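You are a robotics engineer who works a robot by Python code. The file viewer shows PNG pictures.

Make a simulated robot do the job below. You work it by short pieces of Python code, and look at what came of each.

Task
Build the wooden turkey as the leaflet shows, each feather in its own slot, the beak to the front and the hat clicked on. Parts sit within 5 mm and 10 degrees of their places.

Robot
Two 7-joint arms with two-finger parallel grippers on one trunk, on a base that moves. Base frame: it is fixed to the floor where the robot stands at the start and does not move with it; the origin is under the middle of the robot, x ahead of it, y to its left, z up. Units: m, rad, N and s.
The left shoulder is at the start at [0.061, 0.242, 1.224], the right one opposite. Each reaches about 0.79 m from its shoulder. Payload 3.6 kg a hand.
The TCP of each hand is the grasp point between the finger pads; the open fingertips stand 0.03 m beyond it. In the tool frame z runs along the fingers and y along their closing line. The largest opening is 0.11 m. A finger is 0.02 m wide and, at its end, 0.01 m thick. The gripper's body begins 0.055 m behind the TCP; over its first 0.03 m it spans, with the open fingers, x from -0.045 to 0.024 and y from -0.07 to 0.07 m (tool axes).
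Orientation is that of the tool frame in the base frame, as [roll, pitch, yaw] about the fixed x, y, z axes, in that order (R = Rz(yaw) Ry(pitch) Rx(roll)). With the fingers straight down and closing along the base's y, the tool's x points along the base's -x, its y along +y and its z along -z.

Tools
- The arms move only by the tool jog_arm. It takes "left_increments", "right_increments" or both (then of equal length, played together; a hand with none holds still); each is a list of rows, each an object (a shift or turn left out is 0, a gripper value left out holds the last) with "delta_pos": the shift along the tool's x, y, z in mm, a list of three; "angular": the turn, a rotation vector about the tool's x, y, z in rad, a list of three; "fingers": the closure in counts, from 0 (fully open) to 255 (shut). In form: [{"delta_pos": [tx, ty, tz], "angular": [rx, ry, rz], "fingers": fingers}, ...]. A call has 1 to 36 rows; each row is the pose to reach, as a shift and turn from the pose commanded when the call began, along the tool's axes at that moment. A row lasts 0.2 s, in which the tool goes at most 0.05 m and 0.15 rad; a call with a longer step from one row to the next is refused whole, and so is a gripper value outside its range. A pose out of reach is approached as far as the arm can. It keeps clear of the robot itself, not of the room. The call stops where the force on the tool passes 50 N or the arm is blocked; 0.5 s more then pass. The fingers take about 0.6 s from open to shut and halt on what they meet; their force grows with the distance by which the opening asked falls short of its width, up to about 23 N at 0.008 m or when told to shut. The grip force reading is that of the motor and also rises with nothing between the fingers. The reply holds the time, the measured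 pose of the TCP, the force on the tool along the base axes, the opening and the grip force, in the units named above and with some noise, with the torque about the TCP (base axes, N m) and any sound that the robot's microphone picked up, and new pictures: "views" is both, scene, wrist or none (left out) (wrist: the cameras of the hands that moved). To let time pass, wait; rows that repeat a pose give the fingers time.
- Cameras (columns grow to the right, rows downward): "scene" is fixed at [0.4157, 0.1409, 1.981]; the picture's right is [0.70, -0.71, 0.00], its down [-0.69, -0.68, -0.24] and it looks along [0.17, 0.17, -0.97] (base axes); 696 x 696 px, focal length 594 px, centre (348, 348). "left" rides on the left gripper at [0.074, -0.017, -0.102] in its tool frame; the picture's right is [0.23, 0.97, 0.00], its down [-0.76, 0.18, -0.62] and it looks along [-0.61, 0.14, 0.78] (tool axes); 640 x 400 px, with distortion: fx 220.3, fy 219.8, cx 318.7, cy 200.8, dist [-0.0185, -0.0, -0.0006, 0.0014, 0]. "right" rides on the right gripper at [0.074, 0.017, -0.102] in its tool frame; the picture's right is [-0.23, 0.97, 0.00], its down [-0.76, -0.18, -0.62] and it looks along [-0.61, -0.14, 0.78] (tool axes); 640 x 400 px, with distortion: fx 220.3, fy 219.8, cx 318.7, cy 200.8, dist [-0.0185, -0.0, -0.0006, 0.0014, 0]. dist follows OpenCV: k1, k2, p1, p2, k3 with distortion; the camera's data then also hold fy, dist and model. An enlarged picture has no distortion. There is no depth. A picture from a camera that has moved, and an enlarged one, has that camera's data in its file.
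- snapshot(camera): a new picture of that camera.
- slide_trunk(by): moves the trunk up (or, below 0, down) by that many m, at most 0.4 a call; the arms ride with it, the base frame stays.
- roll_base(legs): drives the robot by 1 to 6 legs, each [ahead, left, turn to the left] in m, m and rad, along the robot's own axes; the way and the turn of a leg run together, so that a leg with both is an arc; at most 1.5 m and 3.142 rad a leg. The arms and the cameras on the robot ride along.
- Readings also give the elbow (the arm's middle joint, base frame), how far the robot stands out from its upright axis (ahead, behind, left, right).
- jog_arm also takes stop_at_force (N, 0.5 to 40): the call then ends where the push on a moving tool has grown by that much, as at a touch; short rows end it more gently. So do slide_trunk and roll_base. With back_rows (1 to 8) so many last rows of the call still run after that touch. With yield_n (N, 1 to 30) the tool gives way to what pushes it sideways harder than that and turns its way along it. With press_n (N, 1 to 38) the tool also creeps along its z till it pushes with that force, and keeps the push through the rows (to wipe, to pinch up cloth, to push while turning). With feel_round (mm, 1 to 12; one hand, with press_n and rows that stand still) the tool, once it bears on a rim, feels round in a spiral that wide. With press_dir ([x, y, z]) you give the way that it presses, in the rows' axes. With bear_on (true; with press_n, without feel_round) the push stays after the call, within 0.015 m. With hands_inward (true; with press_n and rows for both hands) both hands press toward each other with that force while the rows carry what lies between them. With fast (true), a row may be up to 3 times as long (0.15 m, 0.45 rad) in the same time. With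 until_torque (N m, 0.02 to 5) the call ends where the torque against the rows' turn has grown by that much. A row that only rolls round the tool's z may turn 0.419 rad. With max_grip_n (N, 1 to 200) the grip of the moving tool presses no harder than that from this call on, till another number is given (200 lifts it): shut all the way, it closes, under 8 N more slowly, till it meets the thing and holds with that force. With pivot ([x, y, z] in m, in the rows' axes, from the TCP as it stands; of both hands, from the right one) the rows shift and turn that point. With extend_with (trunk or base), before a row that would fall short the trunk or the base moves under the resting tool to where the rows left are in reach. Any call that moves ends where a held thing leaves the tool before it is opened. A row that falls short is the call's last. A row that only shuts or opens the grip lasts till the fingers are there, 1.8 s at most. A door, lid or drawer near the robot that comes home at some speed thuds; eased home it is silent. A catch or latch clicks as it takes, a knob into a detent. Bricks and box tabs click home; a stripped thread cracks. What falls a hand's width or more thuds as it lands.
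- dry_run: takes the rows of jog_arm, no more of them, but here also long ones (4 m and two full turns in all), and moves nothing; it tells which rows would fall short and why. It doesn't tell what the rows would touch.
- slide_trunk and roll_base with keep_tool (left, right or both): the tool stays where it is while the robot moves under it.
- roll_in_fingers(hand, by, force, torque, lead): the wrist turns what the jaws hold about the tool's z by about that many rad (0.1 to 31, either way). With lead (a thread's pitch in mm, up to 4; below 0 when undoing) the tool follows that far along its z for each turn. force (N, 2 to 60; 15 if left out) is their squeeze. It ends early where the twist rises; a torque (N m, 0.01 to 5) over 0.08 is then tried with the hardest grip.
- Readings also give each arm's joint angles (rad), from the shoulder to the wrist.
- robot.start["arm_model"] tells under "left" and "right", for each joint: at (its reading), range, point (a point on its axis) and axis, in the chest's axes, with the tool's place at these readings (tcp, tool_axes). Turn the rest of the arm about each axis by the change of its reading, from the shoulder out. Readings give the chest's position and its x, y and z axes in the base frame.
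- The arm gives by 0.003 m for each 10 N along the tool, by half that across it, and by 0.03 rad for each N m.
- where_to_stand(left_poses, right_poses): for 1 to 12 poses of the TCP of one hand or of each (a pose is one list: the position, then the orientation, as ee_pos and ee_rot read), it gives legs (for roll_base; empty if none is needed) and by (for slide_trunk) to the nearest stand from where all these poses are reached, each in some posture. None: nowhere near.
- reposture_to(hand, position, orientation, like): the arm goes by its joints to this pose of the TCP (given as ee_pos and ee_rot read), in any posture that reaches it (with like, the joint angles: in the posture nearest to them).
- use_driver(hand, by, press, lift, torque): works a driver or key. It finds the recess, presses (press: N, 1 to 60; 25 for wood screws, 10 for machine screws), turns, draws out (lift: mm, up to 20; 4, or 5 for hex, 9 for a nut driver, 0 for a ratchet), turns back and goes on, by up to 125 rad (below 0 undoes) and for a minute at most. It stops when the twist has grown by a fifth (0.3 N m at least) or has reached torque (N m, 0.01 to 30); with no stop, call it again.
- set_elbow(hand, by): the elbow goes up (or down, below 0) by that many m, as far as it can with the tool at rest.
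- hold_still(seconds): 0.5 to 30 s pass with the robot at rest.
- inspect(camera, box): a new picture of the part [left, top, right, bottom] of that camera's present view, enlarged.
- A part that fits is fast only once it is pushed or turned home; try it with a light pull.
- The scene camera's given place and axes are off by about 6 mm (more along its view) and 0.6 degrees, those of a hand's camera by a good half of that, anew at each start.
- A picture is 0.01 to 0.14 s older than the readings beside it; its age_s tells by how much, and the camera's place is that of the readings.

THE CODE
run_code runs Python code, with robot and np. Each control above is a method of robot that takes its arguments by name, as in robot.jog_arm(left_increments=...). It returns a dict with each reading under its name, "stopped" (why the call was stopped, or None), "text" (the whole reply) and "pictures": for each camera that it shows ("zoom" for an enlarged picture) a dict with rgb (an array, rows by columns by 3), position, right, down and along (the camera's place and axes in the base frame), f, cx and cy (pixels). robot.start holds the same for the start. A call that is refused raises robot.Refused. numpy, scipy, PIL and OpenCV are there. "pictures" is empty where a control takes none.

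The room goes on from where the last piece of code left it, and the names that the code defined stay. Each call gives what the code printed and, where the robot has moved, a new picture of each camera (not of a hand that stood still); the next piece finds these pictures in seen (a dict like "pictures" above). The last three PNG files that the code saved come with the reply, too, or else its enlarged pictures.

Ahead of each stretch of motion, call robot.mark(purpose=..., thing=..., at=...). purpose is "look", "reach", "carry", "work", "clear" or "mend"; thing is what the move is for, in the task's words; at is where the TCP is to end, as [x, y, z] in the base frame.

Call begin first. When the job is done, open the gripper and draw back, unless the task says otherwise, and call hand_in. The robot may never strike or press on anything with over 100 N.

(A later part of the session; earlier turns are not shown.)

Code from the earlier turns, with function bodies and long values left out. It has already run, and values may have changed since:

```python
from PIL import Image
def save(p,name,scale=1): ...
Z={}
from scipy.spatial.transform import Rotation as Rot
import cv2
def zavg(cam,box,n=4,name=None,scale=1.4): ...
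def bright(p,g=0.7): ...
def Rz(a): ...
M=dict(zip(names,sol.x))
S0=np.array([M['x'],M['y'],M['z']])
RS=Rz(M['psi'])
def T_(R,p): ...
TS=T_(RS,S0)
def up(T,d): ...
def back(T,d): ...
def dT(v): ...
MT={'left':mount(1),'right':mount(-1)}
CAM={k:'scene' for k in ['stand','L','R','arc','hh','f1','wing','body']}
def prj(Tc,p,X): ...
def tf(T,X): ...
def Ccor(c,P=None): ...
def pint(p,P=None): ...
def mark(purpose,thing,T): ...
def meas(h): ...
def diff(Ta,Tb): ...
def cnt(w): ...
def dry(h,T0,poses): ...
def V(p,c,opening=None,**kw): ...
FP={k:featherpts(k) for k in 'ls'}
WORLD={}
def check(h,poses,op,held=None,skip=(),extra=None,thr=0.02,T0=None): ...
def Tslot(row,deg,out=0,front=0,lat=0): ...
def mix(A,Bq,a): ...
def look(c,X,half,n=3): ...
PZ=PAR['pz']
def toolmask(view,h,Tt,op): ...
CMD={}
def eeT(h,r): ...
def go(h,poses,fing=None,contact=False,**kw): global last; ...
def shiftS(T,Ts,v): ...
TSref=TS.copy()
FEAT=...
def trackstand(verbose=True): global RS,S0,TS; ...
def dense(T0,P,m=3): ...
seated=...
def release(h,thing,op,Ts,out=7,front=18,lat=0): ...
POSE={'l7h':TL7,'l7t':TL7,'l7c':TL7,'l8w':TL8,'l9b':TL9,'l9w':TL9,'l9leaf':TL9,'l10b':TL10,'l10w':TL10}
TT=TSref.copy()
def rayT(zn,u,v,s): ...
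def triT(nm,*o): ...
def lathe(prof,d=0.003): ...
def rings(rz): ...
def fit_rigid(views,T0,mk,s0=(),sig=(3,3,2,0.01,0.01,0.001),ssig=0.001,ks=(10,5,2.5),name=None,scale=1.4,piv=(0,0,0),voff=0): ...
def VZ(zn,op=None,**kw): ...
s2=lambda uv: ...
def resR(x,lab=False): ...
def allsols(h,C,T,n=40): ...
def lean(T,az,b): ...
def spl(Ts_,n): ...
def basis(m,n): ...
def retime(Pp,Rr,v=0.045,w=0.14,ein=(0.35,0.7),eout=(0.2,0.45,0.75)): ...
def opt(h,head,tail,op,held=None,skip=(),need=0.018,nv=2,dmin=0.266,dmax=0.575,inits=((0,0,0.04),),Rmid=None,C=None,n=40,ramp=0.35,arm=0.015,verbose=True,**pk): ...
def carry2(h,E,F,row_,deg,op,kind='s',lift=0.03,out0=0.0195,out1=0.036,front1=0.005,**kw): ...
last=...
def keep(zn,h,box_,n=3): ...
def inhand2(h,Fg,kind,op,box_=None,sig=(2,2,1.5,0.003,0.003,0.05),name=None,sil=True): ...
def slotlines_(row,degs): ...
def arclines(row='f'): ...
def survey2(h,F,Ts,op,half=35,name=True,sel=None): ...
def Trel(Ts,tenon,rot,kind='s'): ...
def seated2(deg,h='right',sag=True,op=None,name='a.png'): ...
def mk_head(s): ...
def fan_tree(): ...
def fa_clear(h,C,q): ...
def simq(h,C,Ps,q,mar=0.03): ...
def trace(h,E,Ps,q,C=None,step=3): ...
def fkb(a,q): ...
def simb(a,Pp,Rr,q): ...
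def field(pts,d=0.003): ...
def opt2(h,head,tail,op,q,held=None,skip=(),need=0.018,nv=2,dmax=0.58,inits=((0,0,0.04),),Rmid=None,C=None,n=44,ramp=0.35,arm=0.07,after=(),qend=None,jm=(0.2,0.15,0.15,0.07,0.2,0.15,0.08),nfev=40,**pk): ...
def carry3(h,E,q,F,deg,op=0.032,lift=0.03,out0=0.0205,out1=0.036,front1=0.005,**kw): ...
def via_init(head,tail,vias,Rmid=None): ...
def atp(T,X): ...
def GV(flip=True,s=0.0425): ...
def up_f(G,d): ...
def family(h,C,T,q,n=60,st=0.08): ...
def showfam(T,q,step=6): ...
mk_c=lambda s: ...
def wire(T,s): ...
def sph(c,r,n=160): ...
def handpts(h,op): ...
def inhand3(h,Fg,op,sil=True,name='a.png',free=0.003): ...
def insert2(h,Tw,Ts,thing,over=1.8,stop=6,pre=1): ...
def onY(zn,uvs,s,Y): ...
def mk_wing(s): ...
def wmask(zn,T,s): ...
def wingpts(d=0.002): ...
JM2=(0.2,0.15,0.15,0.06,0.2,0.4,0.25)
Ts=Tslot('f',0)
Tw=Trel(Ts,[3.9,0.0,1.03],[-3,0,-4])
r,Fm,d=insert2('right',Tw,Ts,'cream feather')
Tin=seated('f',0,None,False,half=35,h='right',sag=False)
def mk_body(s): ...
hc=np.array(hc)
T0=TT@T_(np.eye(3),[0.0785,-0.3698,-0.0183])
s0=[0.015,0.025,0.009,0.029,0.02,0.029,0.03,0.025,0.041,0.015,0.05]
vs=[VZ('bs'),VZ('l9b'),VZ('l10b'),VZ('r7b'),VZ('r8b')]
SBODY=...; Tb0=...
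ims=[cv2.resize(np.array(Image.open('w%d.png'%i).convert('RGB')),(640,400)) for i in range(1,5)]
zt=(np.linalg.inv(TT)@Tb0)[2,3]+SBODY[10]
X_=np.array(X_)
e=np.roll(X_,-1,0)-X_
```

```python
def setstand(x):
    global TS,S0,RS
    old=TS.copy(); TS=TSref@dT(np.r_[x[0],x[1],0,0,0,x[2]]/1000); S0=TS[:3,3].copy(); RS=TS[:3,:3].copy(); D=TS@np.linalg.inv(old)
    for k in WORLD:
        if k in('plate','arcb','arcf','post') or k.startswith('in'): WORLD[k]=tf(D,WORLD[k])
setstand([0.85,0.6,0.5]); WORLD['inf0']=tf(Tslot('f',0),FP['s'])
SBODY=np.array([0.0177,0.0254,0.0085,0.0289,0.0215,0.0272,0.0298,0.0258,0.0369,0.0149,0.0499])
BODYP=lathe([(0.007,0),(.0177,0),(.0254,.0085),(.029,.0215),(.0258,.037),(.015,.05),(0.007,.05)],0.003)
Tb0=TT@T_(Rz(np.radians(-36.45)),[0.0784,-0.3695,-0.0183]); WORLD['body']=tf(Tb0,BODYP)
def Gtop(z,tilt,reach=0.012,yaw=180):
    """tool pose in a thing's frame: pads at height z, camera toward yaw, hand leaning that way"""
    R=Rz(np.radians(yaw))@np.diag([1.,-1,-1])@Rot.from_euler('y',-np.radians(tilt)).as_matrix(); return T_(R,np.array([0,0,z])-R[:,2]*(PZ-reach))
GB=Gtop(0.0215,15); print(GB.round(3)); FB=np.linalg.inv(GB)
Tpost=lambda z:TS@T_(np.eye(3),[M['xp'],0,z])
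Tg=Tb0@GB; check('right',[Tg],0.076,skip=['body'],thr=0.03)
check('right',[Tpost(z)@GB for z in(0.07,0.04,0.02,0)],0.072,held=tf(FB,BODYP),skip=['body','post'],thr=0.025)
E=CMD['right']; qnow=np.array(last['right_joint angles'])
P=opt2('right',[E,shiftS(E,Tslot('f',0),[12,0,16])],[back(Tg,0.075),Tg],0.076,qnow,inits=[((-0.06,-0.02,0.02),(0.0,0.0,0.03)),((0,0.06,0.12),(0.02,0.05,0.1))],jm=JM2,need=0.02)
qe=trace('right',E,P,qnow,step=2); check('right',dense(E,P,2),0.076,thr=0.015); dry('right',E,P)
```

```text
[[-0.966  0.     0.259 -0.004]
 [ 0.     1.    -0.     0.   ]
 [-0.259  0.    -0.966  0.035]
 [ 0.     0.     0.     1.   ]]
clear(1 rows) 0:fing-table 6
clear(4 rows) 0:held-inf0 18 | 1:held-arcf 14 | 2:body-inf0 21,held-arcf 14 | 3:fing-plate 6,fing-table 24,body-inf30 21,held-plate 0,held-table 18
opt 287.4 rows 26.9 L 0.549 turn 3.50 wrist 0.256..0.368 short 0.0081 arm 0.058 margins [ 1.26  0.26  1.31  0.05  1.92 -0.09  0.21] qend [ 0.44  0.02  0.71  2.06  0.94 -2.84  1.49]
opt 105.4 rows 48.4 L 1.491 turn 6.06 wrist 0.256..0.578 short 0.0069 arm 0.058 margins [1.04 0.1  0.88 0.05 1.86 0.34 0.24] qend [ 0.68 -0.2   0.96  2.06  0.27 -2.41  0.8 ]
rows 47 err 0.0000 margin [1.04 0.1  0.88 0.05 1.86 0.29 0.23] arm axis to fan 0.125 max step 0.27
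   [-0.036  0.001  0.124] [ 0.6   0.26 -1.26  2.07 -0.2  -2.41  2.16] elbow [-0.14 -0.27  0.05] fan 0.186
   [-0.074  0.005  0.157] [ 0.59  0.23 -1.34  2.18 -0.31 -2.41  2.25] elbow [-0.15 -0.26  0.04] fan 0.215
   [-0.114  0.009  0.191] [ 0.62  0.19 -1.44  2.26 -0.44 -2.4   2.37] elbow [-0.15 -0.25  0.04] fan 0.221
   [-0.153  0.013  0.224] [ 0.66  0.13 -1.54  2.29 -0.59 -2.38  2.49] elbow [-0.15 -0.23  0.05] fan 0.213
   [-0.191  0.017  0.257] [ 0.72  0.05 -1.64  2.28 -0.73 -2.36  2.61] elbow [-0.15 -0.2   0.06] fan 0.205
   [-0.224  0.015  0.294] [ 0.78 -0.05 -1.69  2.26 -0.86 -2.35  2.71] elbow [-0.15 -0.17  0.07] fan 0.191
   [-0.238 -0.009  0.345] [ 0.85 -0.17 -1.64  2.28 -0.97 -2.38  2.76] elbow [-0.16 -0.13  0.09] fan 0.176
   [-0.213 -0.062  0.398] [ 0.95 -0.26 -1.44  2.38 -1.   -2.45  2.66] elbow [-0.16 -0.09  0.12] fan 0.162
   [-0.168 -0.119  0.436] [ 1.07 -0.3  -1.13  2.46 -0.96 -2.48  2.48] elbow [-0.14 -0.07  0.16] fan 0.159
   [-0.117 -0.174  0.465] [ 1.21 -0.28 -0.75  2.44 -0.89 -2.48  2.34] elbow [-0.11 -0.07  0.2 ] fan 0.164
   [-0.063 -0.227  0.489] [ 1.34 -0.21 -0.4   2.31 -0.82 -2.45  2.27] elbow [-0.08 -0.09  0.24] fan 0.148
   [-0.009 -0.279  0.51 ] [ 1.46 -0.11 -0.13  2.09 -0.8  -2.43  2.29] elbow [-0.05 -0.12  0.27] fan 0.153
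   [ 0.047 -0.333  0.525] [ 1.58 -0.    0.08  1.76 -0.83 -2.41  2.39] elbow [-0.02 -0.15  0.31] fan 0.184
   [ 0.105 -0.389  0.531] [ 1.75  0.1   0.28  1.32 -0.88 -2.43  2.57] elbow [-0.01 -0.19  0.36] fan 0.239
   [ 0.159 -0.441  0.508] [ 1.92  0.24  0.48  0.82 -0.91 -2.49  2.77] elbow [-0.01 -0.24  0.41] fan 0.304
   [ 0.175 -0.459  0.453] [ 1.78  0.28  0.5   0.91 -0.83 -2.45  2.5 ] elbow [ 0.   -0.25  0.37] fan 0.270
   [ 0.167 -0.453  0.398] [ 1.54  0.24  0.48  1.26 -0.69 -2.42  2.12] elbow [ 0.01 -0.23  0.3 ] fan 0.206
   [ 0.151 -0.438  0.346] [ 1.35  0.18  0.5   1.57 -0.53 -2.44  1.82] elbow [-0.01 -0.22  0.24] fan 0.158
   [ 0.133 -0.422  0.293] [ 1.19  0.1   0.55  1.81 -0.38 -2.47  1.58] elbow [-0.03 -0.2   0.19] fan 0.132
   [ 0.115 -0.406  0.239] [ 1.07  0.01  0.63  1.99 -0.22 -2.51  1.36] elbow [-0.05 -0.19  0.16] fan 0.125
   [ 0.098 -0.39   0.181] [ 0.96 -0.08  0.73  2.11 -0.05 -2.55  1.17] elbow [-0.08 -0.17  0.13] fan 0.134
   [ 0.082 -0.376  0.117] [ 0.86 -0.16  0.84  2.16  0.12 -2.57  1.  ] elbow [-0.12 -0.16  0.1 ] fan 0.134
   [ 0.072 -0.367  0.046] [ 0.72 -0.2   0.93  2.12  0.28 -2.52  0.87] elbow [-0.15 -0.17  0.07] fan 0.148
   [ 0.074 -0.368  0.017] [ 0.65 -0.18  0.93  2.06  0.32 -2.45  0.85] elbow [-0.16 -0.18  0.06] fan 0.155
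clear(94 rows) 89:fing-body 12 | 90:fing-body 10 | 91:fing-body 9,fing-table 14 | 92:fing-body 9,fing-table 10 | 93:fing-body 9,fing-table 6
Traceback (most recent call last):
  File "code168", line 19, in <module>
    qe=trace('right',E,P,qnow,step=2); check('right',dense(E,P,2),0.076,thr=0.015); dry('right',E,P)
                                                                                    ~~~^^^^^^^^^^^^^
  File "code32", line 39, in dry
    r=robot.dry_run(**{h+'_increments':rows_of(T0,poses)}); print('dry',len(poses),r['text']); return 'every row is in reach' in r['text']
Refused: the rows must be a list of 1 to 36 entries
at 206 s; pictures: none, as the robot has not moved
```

```python
Tb0=TT@T_(Rz(np.radians(-36.45+90)),[0.0784,-0.3695,-0.0183]); Tg=Tb0@GB
P=opt2('right',[E,shiftS(E,Tslot('f',0),[12,0,16])],[back(Tg,0.075),Tg],0.076,qnow,inits=[((-0.06,0.0,0.0),(0.04,0.04,0.0)),((0,0.08,0.12),(0.06,0.08,0.1))],jm=(0.2,0.15,0.15,0.06,0.2,0.3,0.25),need=0.018)
qe=trace('right',E,P,qnow,step=2); check('right',dense(E,P,2),0.076,thr=0.015); dry('right',E,P[:36])
```

```text
opt 41.2 rows 16.4 L 0.514 turn 1.76 wrist 0.256..0.385 short 0.0066 arm 0.058 margins [1.68 0.67 1.22 0.05 1.02 0.44 0.85] qend [ 0.93  1.7  -1.28  1.95  1.8  -1.    0.08]
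opt 43.3 rows 18.6 L 0.626 turn 1.66 wrist 0.257..0.385 short 0.0075 arm 0.059 margins [1.13 0.66 1.31 0.05 0.72 0.32 0.85] qend [ 0.06  0.58  0.58  1.95  1.82 -2.54  0.38]
rows 16 err 0.0000 margin [1.68 0.7  1.22 0.05 1.02 0.44 0.89] arm axis to fan 0.156 max step 0.29
   [-0.032 -0.009  0.117] [ 0.59  0.3  -1.26  2.1  -0.17 -2.42  2.11] elbow [-0.14 -0.28  0.05] fan 0.186
   [-0.032 -0.07   0.091] [ 0.53  0.55 -1.3   2.31 -0.05 -2.37  2.01] elbow [-0.13 -0.36  0.06] fan 0.210
   [-0.013 -0.139  0.058] [ 0.55  0.9  -1.35  2.44  0.09 -2.18  1.93] elbow [-0.11 -0.45  0.12] fan 0.234
   [ 0.042 -0.196  0.041] [ 0.71  1.19 -1.31  2.43  0.37 -1.82  1.74] elbow [-0.1 -0.5  0.2] fan 0.192
   [ 0.105 -0.243  0.042] [ 0.89  1.35 -1.23  2.26  0.78 -1.49  1.36] elbow [-0.1  -0.52  0.25] fan 0.156
   [ 0.111 -0.303  0.058] [ 0.97  1.56 -1.19  2.16  1.23 -1.22  0.85] elbow [-0.13 -0.55  0.3 ] fan 0.218
   [ 0.079 -0.362  0.068] [ 0.97  1.77 -1.19  2.08  1.73 -1.08  0.27] elbow [-0.17 -0.58  0.35] fan 0.296
   [ 0.074 -0.375  0.026] [ 0.93  1.72 -1.27  1.97  1.82 -1.02  0.08] elbow [-0.16 -0.57  0.33] fan 0.296
   [ 0.075 -0.373  0.017] [ 0.93  1.7  -1.28  1.95  1.8  -1.    0.08] elbow [-0.16 -0.57  0.33] fan 0.290
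clear(32 rows) 4:fing-post 15 | 14:fing-table 14 | 15:fing-table 13 | 16:fing-table 13 | 17:fing-table 14 | 26:fing-body 15 | 27:fing-body 12 | 28:fing-body 10 | 29:fing-body 9,fing-table 14 | 30:fing-body 9,fing-table 10 | 31:fing-body 9,fing-table 6
dry 16 every row is in reach
at 206 s; pictures: scene
```

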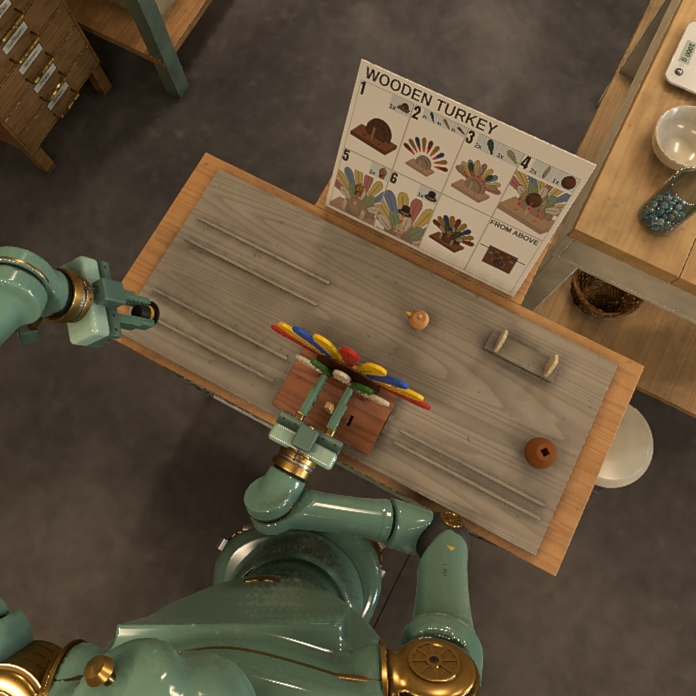

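```python
HB_=tf(FB,BODYP)
Q=opt2('right',[Tg,up(Tg,0.04)],[Tpost(0.10)@GB,Tpost(0.0705)@GB],0.058,qe,held=HB_,skip=['body'],inits=[((-0.02,0.0,0.03),(-0.03,0.0,0.03))],jm=JM2,need=0.02,after=[Tpost(0.03)@GB,Tpost(0)@GB])
trace('right',Tg,Q+[Tpost(0.03)@GB,Tpost(0)@GB],qe,step=2); check('right',dense(Tg,Q,2),0.058,held=HB_,skip=['body'],thr=0.018)
if dry('right',E,P+Q+[Tpost(0.0)@GB]):
    mark('reach','body',Tg); r=go('right',P,{5:cnt(0.076)})
    keep('r10b','right',[200,90,420,228]); v=VZ('r10b',0.076)
    Tb1,_=fit_rigid([v],Tb0,lambda s:mk_body(SBODY),(),sig=(2,2,1,0.002,0.002,0.001),ks=(14,6,3),name='a',scale=1.8)
    print('to grasp',diff(CMD['right'],Tb1@GB))
```

```text
opt 23.3 rows 12.2 L 0.434 turn 0.98 wrist 0.295..0.385 short 0.0004 arm 0.116 margins [1.41 0.85 1.07 0.2  0.85 0.69 0.28] qend [ 1.33  0.51 -1.5   1.98  1.72 -2.09  2.64]
rows 15 err 0.0000 margin [1.43 0.85 1.07 0.2  0.85 0.68 0.28] arm axis to fan 0.121 max step 0.30
   [ 0.074 -0.37   0.031] [ 0.94  1.72 -1.25  1.98  1.83 -1.04  0.11] elbow [-0.16 -0.57  0.33] fan 0.293
   [ 0.054 -0.311  0.057] [ 0.97  1.63 -1.14  2.13  1.79 -1.28  0.57] elbow [-0.14 -0.56  0.32] fan 0.249
   [ 0.025 -0.233  0.06 ] [ 1.02  1.41 -1.11  2.23  1.77 -1.56  1.15] elbow [-0.1  -0.53  0.28] fan 0.192
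   [-0.013 -0.16   0.073] [ 1.13  1.16 -1.16  2.31  1.82 -1.82  1.72] elbow [-0.05 -0.47  0.25] fan 0.163
   [-0.035 -0.085  0.098] [ 1.34  0.86 -1.3   2.27  1.92 -2.06  2.29] elbow [-0.01 -0.38  0.25] fan 0.167
   [-0.034 -0.017  0.121] [ 1.54  0.58 -1.44  2.09  2.02 -2.17  2.67] elbow [ 0.01 -0.3   0.28] fan 0.170
   [-0.034  0.     0.106] [ 1.52  0.51 -1.48  2.03  1.97 -2.17  2.72] elbow [ 0.01 -0.27  0.27] fan 0.156
   [-0.034  0.     0.035] [ 1.33  0.51 -1.49  1.98  1.72 -2.1   2.64] elbow [-0.   -0.28  0.22] fan 0.121
clear(26 rows) 0:fing-table 13,held-table 7 | 1:held-table 14 | 22:held-post 16 | 23:held-post 13 | 24:held-post 9 | 25:held-post 5
dry 30 every row is in reach
t 209.8 stop None pos [0.7034, -0.0603, 0.9278] F [-0.6, -0.7, 0.8] Tq [-0.03, 0.0, -0.04] open 0.0764 grip 0.1 q [0.869, 1.703, -1.234, 1.953, 1.796, -0.976, 0.07]
    ["right joints allow a turn about the tool's z of: [2.793, -2.967]"]
   F tool [ 0.6  0.3 -1. ]
   reading - estimate: ee [ 0.2 -0.4 -0.   0.7 -5.6  0.8] cam [ 0.5  0.2  0.1  0.2 -4.6 -0.3] fk [ 1.6 -0.  -0.9 -0.6 -2.9 -0.2]
fit d [ 0.28 -1.41  0.82  0.02  0.64  0.01] sd [0.11 0.06 0.1  1.93 2.39 1.  ] shape [] voff [] n [153] mad [0.31]
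to grasp [-0.6 -1.3 -0.8 -0.1  1.3  0.3]
at 210 s; pictures: scene, right, a0.png
```

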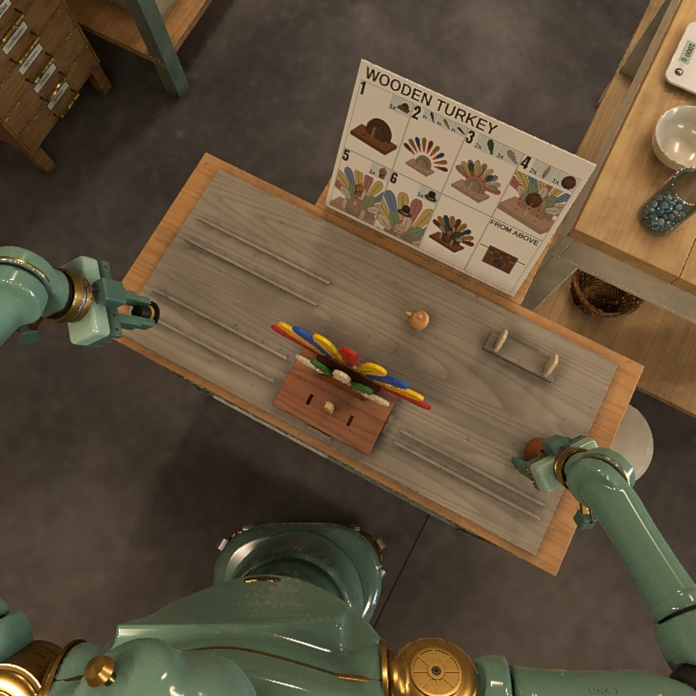

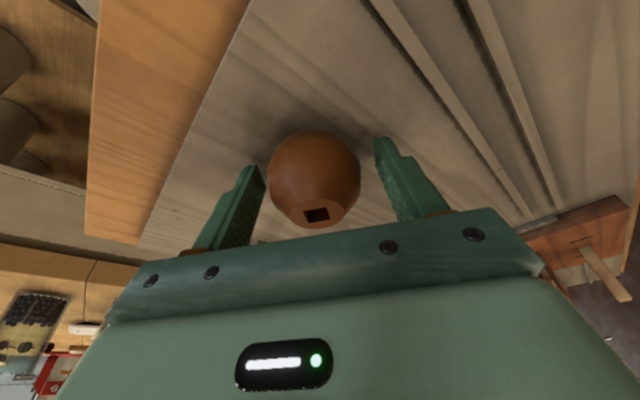

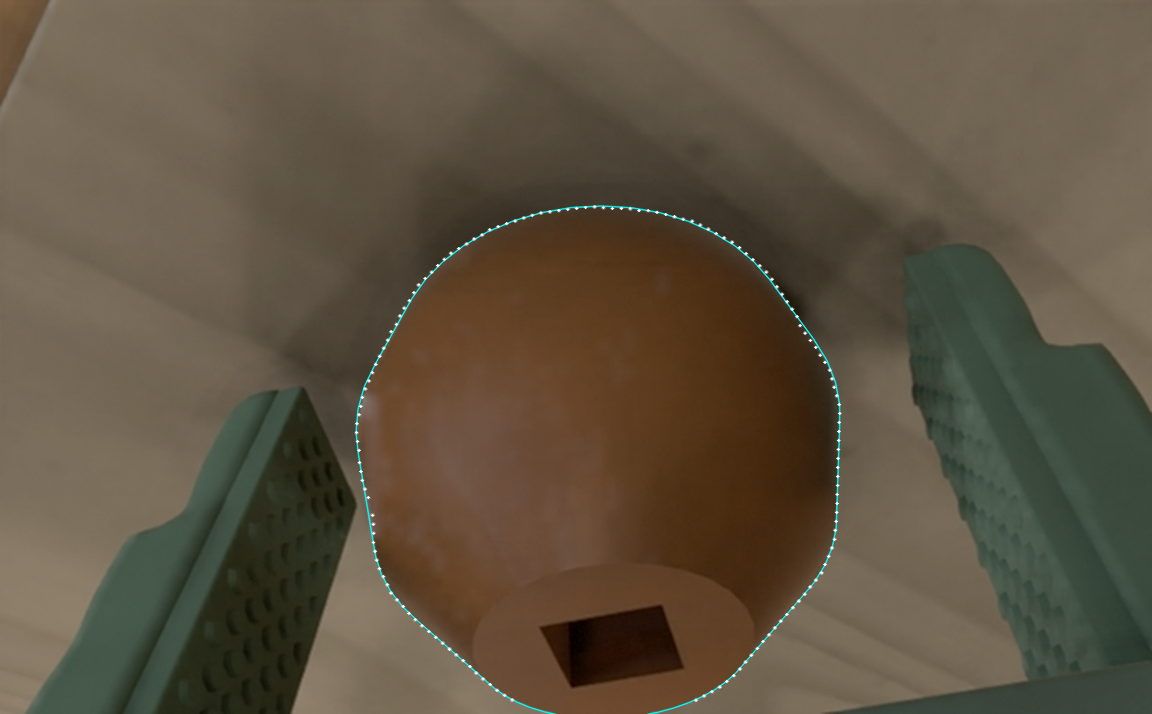

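```python
HOLE=lambda s:mk_body(SBODY)+[(np.array([[a*0.00642,b*0.00642,0.0499] for a in(-1,1) for b in(-1,1)]),[])]
BOXB=[215,115,415,240]
def ballinhand(F0,op,name='a',sig=(2,2,2,0.02,0.02,0.05)):
    p=zavg('right',BOXB,n=3); v=V(p,'right',op); v['Tc']=MT['right']@Ccor('right')
    F,_=fit_rigid([v],F0,HOLE,(),sig=sig,ks=(10,5,3),name=name,scale=1.8,piv=(0,0,0.0215)); print('vs plan',diff(FB,F)); return F
F0=ballinhand(np.linalg.inv(CMD['right'])@Tb1,0.076,None,sig=(2,2,2,0.003,0.003,0.05))
Tb1=CMD['right']@F0; Tg=T_(CMD['right'][:3,:3],(Tb1@GB)[:3,3])
r=go('right',[Tg,Tg],{1:255},contact=True); del WORLD['body']
F=ballinhand(np.linalg.inv(CMD['right'])@Tb1,r['right_opening'])
```

```text
fit d [-0.03  0.01  0.03 -0.06  7.93  5.21] sd [ 0.08  0.04  0.07  1.97  3.51 12.36] shape [] voff [] n [237] mad [0.18]
vs plan [ 0.1 -1.3  1.   0.1  9.2  5. ]
t 210.8 stop None pos [0.7058, -0.06, 0.9275] F [-0.1, 0.3, -0.1] Tq [-0.02, -0.03, -0.02] open 0.0564 grip 23.3 q [0.871, 1.702, -1.229, 1.946, 1.806, -0.984, 0.066]
    ["right joints allow a turn about the tool's z of: [2.793, -2.967]"]
   F tool [-0.2  0.2  0.2]
   reading - estimate: ee [-0.  -1.3  1.4 -1.  -2.6  2.7] cam [-0.8  0.2 -0.2 -0.8 -2.8  2.9] fk [ 1.3 -1.  -1.3 -0.7 -2.7  1.7]
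fit d [ 0.41 -0.23  0.63 -0.59  1.67  2.01] sd [ 0.09  0.05  0.08  2.87  3.6  12.73] shape [] voff [] n [190] mad [0.14]
vs plan [ 0.1 -0.2  0.6 -0.5 10.9  7. ]
at 211 s; pictures: scene, right, a0.png
```

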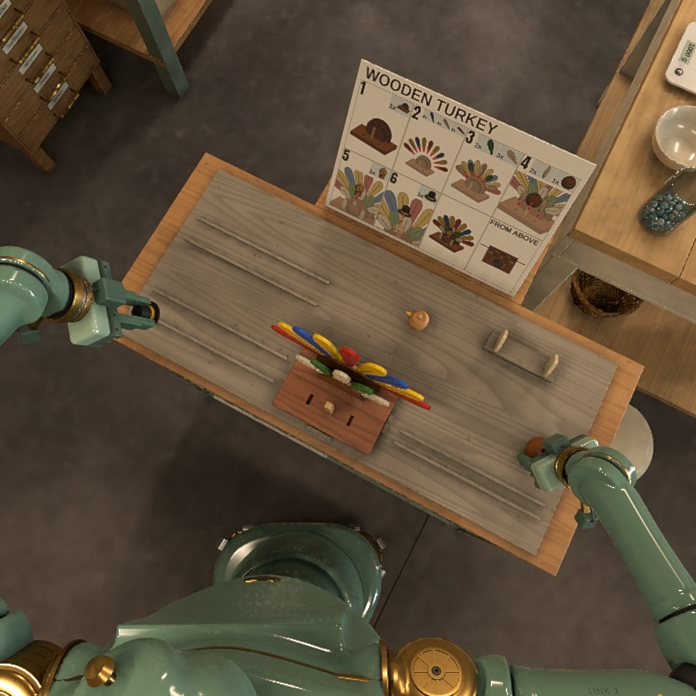

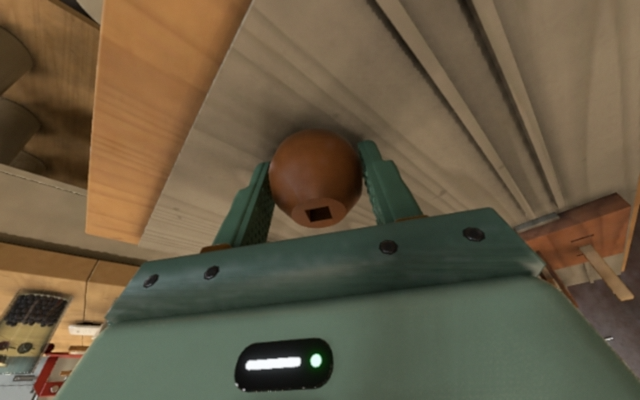

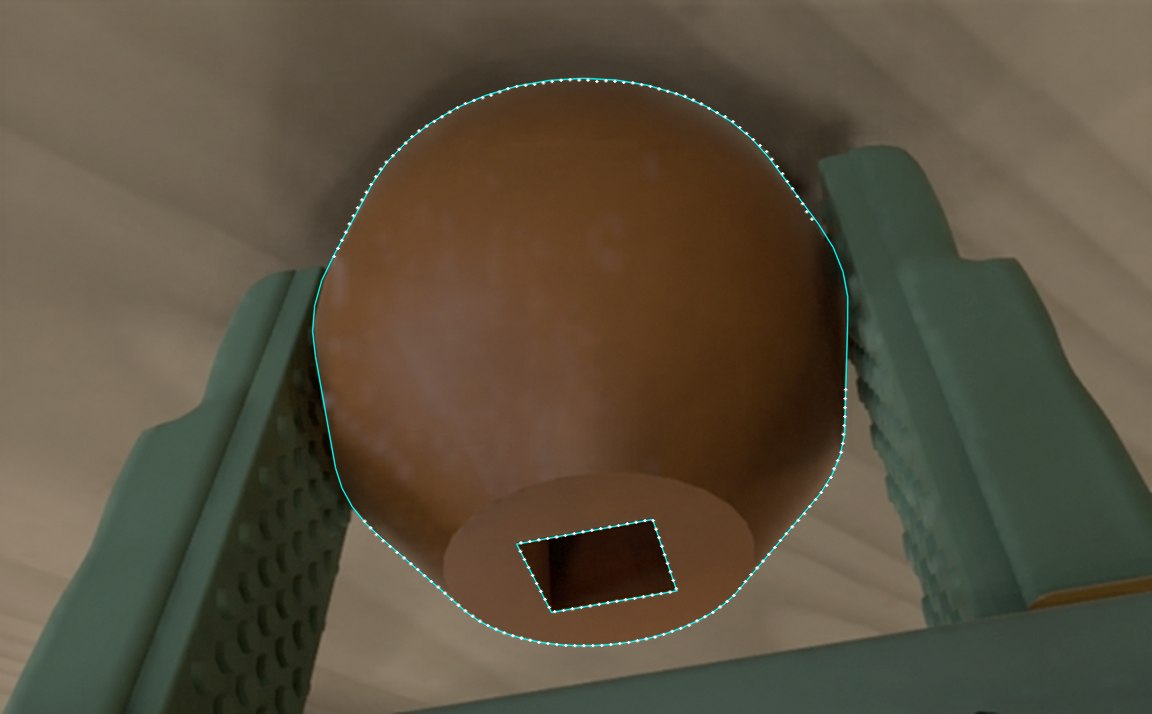

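```python
Fcam=F.copy(); ctr=tf(F,[0,0,0.0215])[0]; F=FB.copy(); F[:3,:3]=F[:3,:3]@Rz(0.004); F[:3,3]=ctr-F[:3,2]*0.0215
trackstand()
def mk_stand(s):
    xs,ys,a,b,xp,w,hp=s
    rect=lambda y:np.array([[xs+i*a,y+j*b,0] for i in(-1,1) for j in(-1,1)])
    post=np.array([[xp+i*ww,j*ww,z] for i in(-1,1) for j in(-1,1) for ww,z in((w,0),(w,hp-0.0015),(w-0.001,hp))])
    return [(rect(ys),[2]),(rect(-ys),[2]),(post,[])]
Z['st1']=look('scene',tf(TS,[[-0.03,0,0.015]]),40,n=5); CAM['st1']='scene'
Z['lst']=look('left',tf(TS,[[-0.03,0,0.03]]),54,n=4); CAM['lst']='left'; POSE['lst']=CMD['left'].copy()
Tst,SST=fit_rigid([VZ('st1',minc=0.06),VZ('lst',minc=0.06)],TS,mk_stand,[-0.03,0.042,0.0105,0.0034,-0.03,0.006,0.0655],sig=(1,1,0.3,0.001,0.001,0.01),ssig=np.array([0.0001,0.0005,0.001,0.0005,0.0003,0.0003,0.001]),ks=(9,5,3),name='a',scale=1.5,voff=0.001)
print(diff(TS,Tst))
```

```text
stand moved (mm,mm,mrad) [ 0.55  0.59 -1.78] n 6 mad 0.15
fit d [ 0.61  0.41 -0.01  0.62 -1.78  1.56] sd [0.77 0.79 0.3  1.05 1.91 1.41] shape [-30.01  41.93  10.44   3.54 -29.89   5.88  65.96] voff [-0.1 -0.1 -0.1  0.5  1.4 -0.1] n [169, 145] mad [0.26, 0.22]
[ 0.6  0.4 -0.   0.6 -1.8  1.6]
at 211 s; pictures: a0.png, a1.png
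```

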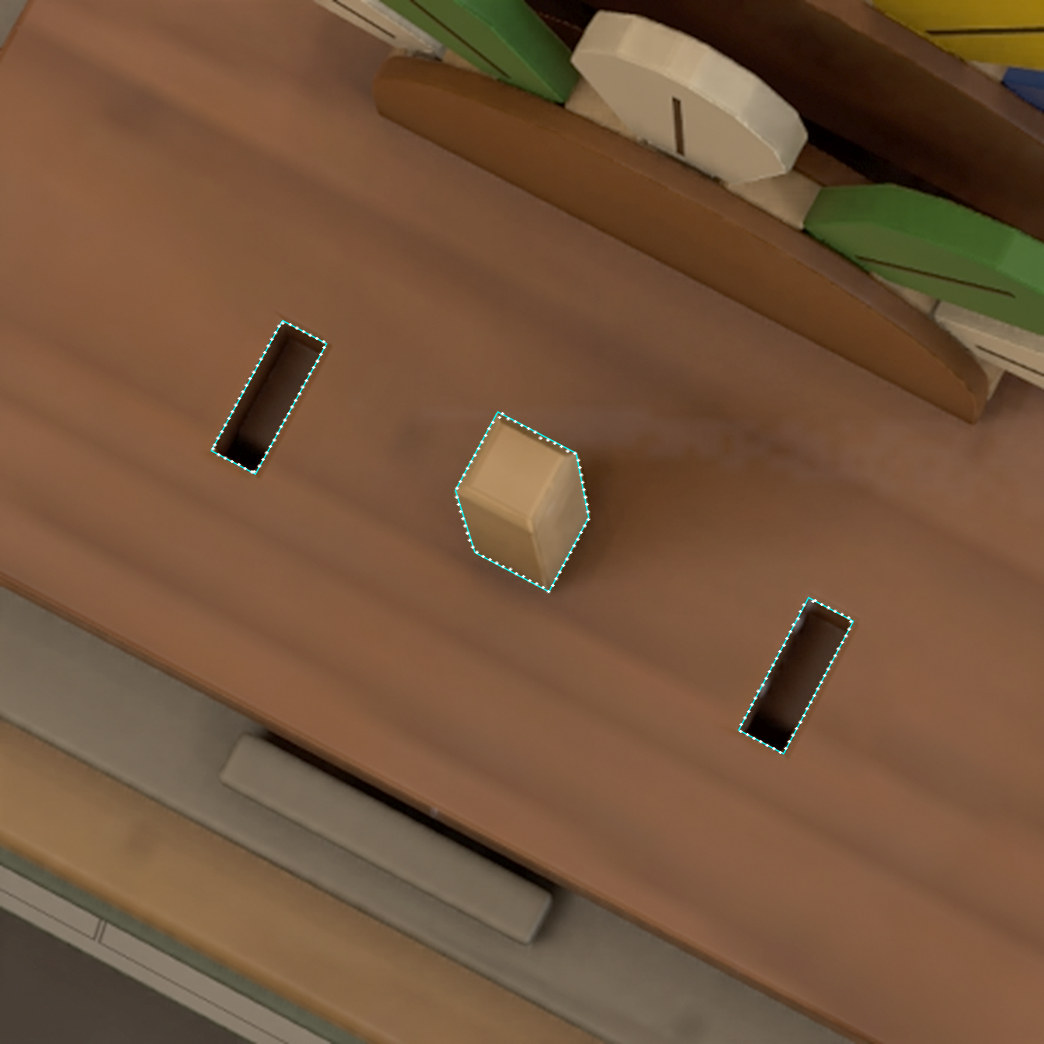

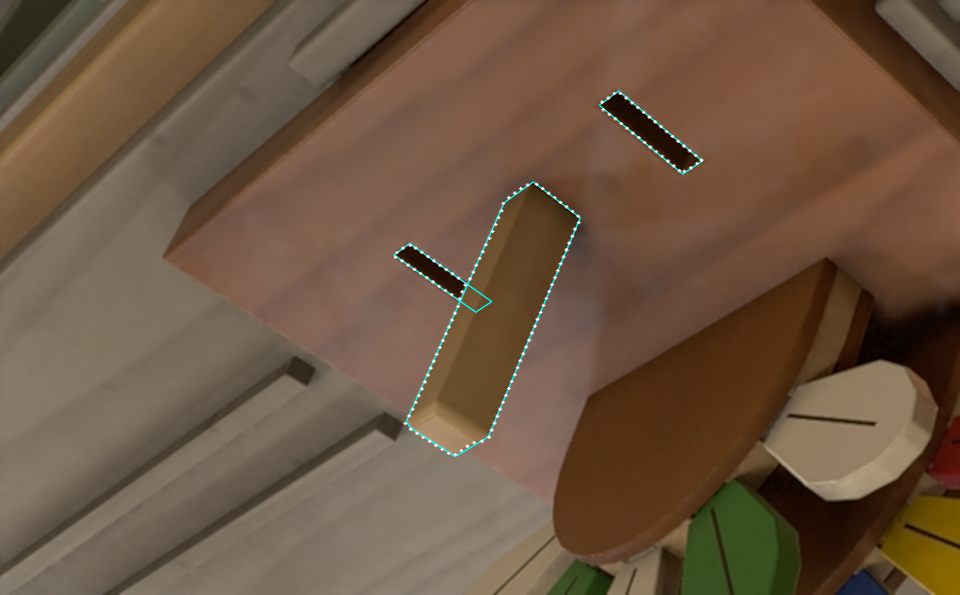

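```python
setstand([1.05,0.9,-0.2]); M['xp']=-0.03; SST[0]=SST[4]=-0.03
E=CMD['right']; qnow=np.array(last['right_joint angles']); Fi=np.linalg.inv(F); HB_=tf(F,BODYP)
Q=opt2('right',[E,up(E,0.04)],[Tpost(0.10)@Fi,Tpost(0.0705)@Fi],0.058,qnow,held=HB_,inits=[((-0.02,0.0,0.03),(-0.03,0.0,0.03))],jm=JM2,need=0.022,after=[Tpost(0.03)@Fi,Tpost(0)@Fi])
trace('right',E,Q+[Tpost(0.03)@Fi,Tpost(0)@Fi],qnow,step=0); check('right',dense(E,Q,2),0.058,held=HB_,thr=0.018)
def hullmask(v,T,pts): return prj(v['Tc'],pint(v['p']),tf(T,pts))
def seestand(h,masks,half,X=(-0.03,0,0.02),name='b',box_=None,ks=(14,7,3),sig=(3,3,3,0.004,0.004,0.005)):
    p=zavg(h,box_,n=3) if box_ else look(h,tf(TS,[X]),half,n=3); v=V(p,h,last[h+'_opening'] if h!='scene' else None,minc=0.06)
    if h!='scene': v['Tc']=CMD[h]@MT[h]@Ccor(h)
    v['masks']=v.get('masks',[])+[hullmask(v,T,q) for T,q in masks]
    if h!='right': toolmask(v,'right',CMD['right'],last['right_opening'])
    T,_=fit_rigid([v],TS,lambda s:mk_stand(SST),(),sig=sig,ks=ks,name=name,scale=1.6,piv=X); return T,v
if dry('right',E,Q+[Tpost(0.03)@Fi,Tpost(0)@Fi]):
    mark('carry','body',Q[-1]); r=go('right',Q)
    Fc2=ballinhand(Fcam,r['right_opening'],None); print('slip',diff(Fcam,Fc2))
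    Tb=CMD['right']@F
    Tsw,v=seestand('right',[(Tb,BODYP)],0,box_=[200,30,440,180]); print('wrist: ball on post',diff(Tsw@T_(np.eye(3),[-0.03,0,0.066]),Tb))
    Tsl,v=seestand('left',[(Tb,BODYP)],65,X=(-0.03,0,0.045),name='c')
```

```text
opt 23.6 rows 12.3 L 0.436 turn 0.99 wrist 0.293..0.386 short 0.0004 arm 0.116 margins [1.44 0.85 1.1  0.19 0.85 0.66 0.27] qend [ 1.3   0.5  -1.47  1.97  1.71 -2.12  2.64]
rows 15 err 0.0000 margin [1.45 0.85 1.1  0.2  0.85 0.65 0.26] arm axis to fan 0.120 max step 0.30
clear(26 rows) 0:fing-table 14,held-table 8 | 1:held-table 15 | 22:held-post 17 | 23:held-post 13 | 24:held-post 9 | 25:held-post 5
dry 15 every row is in reach
t 214.1 stop None pos [0.4882, 0.2636, 1.017] F [0.4, 0.0, 0.1] Tq [-0.01, 0.0, -0.04] open 0.0564 grip 23.1 q [1.539, 0.511, -1.494, 2.028, 1.967, -2.154, 2.726]
    ["right joints allow a turn about the tool's z of: [0.349, -5.934]"]
   F tool [-0.4 -0.1  0. ]
   reading - estimate: ee [ 0.6 -1.  -0.9 -2.3  1.   3. ] cam [-1.3 -0.2  0.3 -2.5  0.2  4.8] fk [ 0.7 -0.8 -0.3 -3.3  1.1  3.4]
fit d [-0.15 -0.    0.07  0.63 -1.06 -5.25] sd [ 0.1   0.05  0.09  2.99  3.66 12.72] shape [] voff [] n [191] mad [0.35]
vs plan [-0.1 -0.2  0.7  0.1  9.8  1.7]
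slip [-0.1  0.   0.1  0.6 -1.1 -5.2]
fit d [ 0.48 -1.19  0.45 -0.44  0.12  4.42] sd [0.21 0.08 0.33 2.58 3.9  3.25] shape [] voff [] n [109] mad [0.28]
wrist: ball on post [-0.4  1.   4.2  0.9 -0.3 -4.9]
fit d [ 1.22  0.69 -0.57  0.25 -0.65  0.81] sd [0.48 1.41 1.31 3.3  3.17 3.93] shape [] voff [] n [101] mad [0.24]
at 214 s; pictures: scene, right, b0.png, c0.png
```

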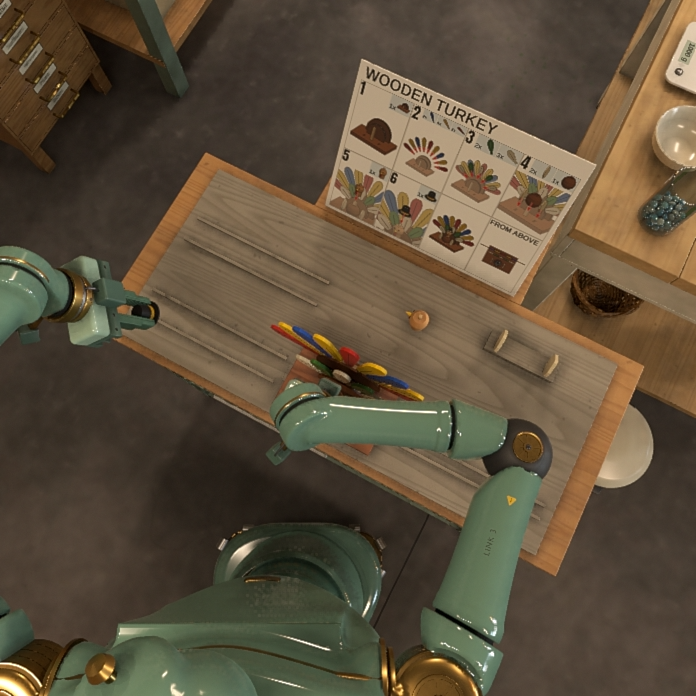

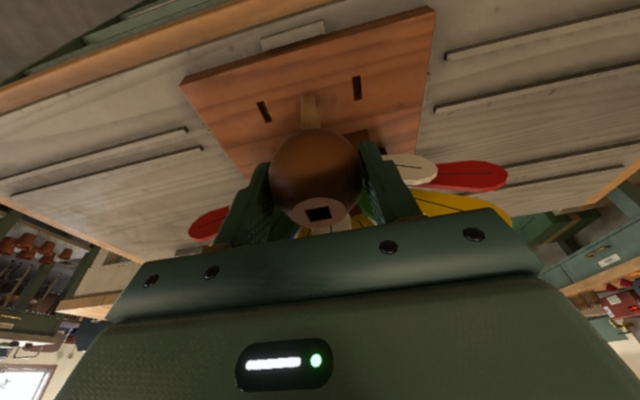

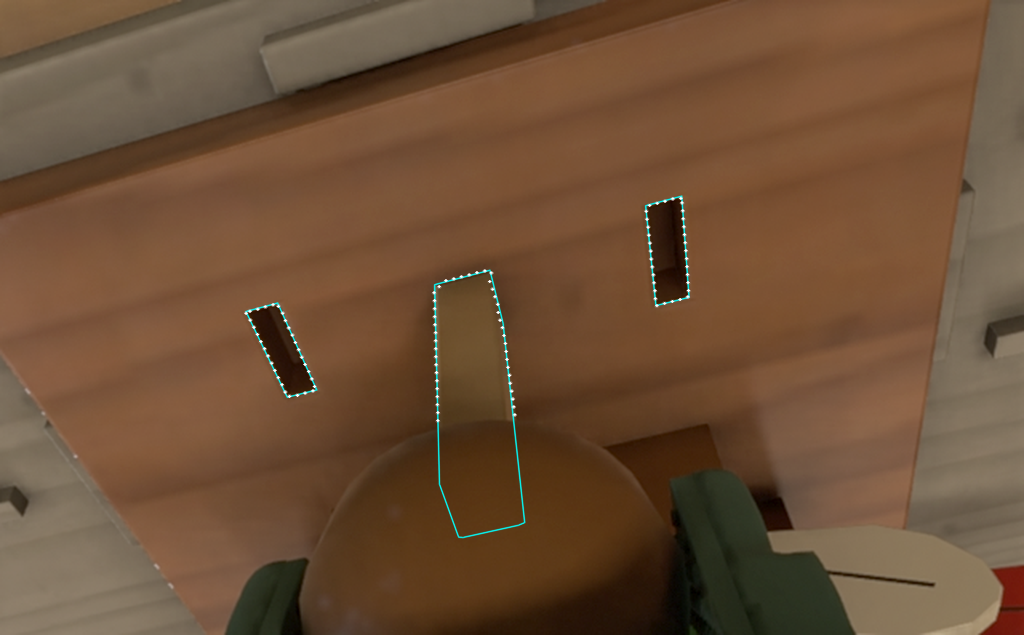

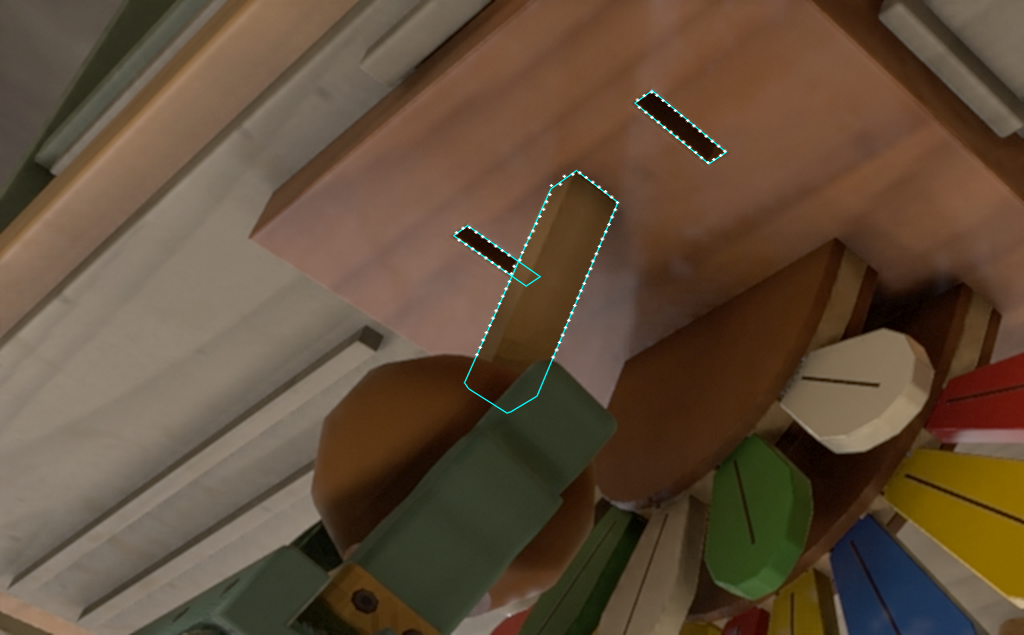

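```python
p=look('left',tf(Tb,[[0,0,0.02]]),54,n=3); v=V(p,'left',0.0243,minc=0.08); v['Tc']=CMD['left']@MT['left']@Ccor('left')
Dl=Tsl@np.linalg.inv(TS); Dw=TS@np.linalg.inv(Tsw); toolmask(v,'right',Dl@Dw@CMD['right'],0.0564)
Tbl,_=fit_rigid([v],Dl@Dw@Tb,lambda s:mk_body(SBODY),(),sig=(2,0.3,0.7,0.003,0.003,0.001),ks=(9,5,3),name='c',scale=1.6,piv=(0,0,0.0215))
print('left: ball on post',diff(Tsl@T_(np.eye(3),[-0.03,0,0.066]),Tbl))
```

```text
fit d [ 0.05 -0.02  0.38 -0.12  0.81 -0.  ] sd [0.11 0.27 0.2  3.   3.35 1.  ] shape [] voff [] n [82] mad [0.32]
left: ball on post [-0.4  1.   4.6  0.8  0.5 -4.9]
at 214 s; pictures: c0.png
```

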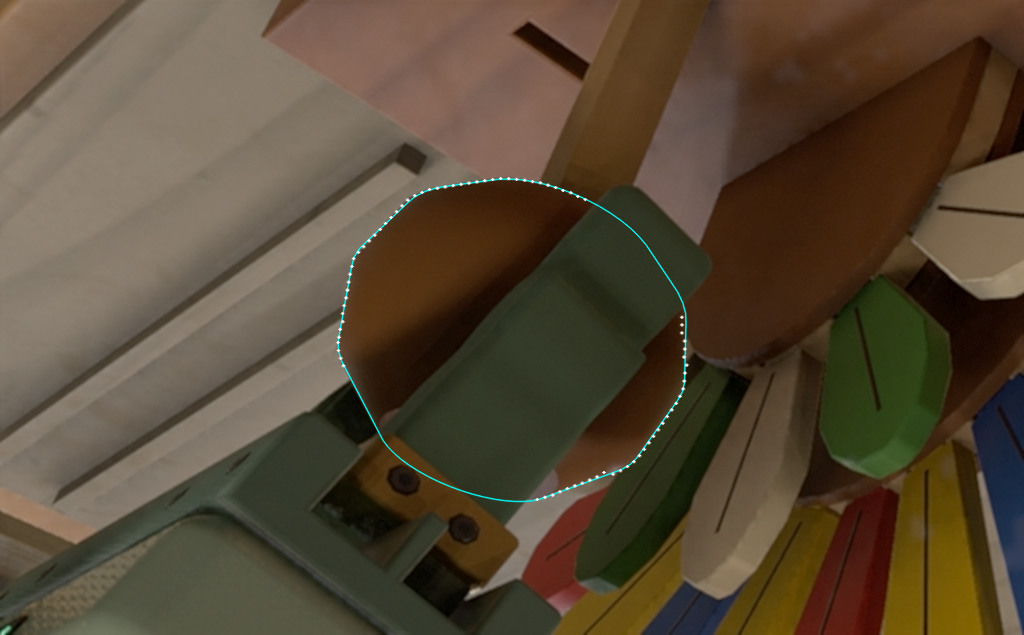

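```python
atz=lambda z:Tsw@T_(np.eye(3),[-0.03,0,z])@Fi
P=[atz(z) for z in (0.0685,0.066,0.063,0.057,0.045,0.03,0.015,0.005,0.001,-0.0012)]
mark('carry','body',P[-1]); r=go('right',P,contact=True,stop_at_force=8)
print('ball on plate (reading)',diff(Tsw@T_(np.eye(3),[-0.03,0,0]),mix(eeT('right',r),meas('right'),0.5)@F))
save(bright(zavg('right',[180,80,460,255],n=2)),'a.png',1.6); save(bright(look('left',tf(TS,[[-0.03,0,0.03]]),65)),'b.png',1.6)
```

```text
t 217.8 stop None pos [0.489, 0.2642, 0.9459] F [0.2, -1.4, 4.2] Tq [0.01, -0.02, -0.01] open 0.0564 grip 23.1 q [1.342, 0.504, -1.51, 1.974, 1.717, -2.08, 2.637]
    ["right joints allow a turn about the tool's z of: [0.349, -5.76]"]
   F tool [-0.9 -1.4 -4.1]
   reading - estimate: ee [-0.   0.3 -1.   1.2 -0.3  0.2] cam [-0.7  1.1 -0.7  0.7 -2.5  1.5] fk [ 0.6 -0.4 -1.7  1.2 -1.   2.4]
ball on plate (reading) [ 0.2  0.7 -0.3 -0.7 -1.4 -1.1]
at 218 s; pictures: scene, right, a.png, b.png
```

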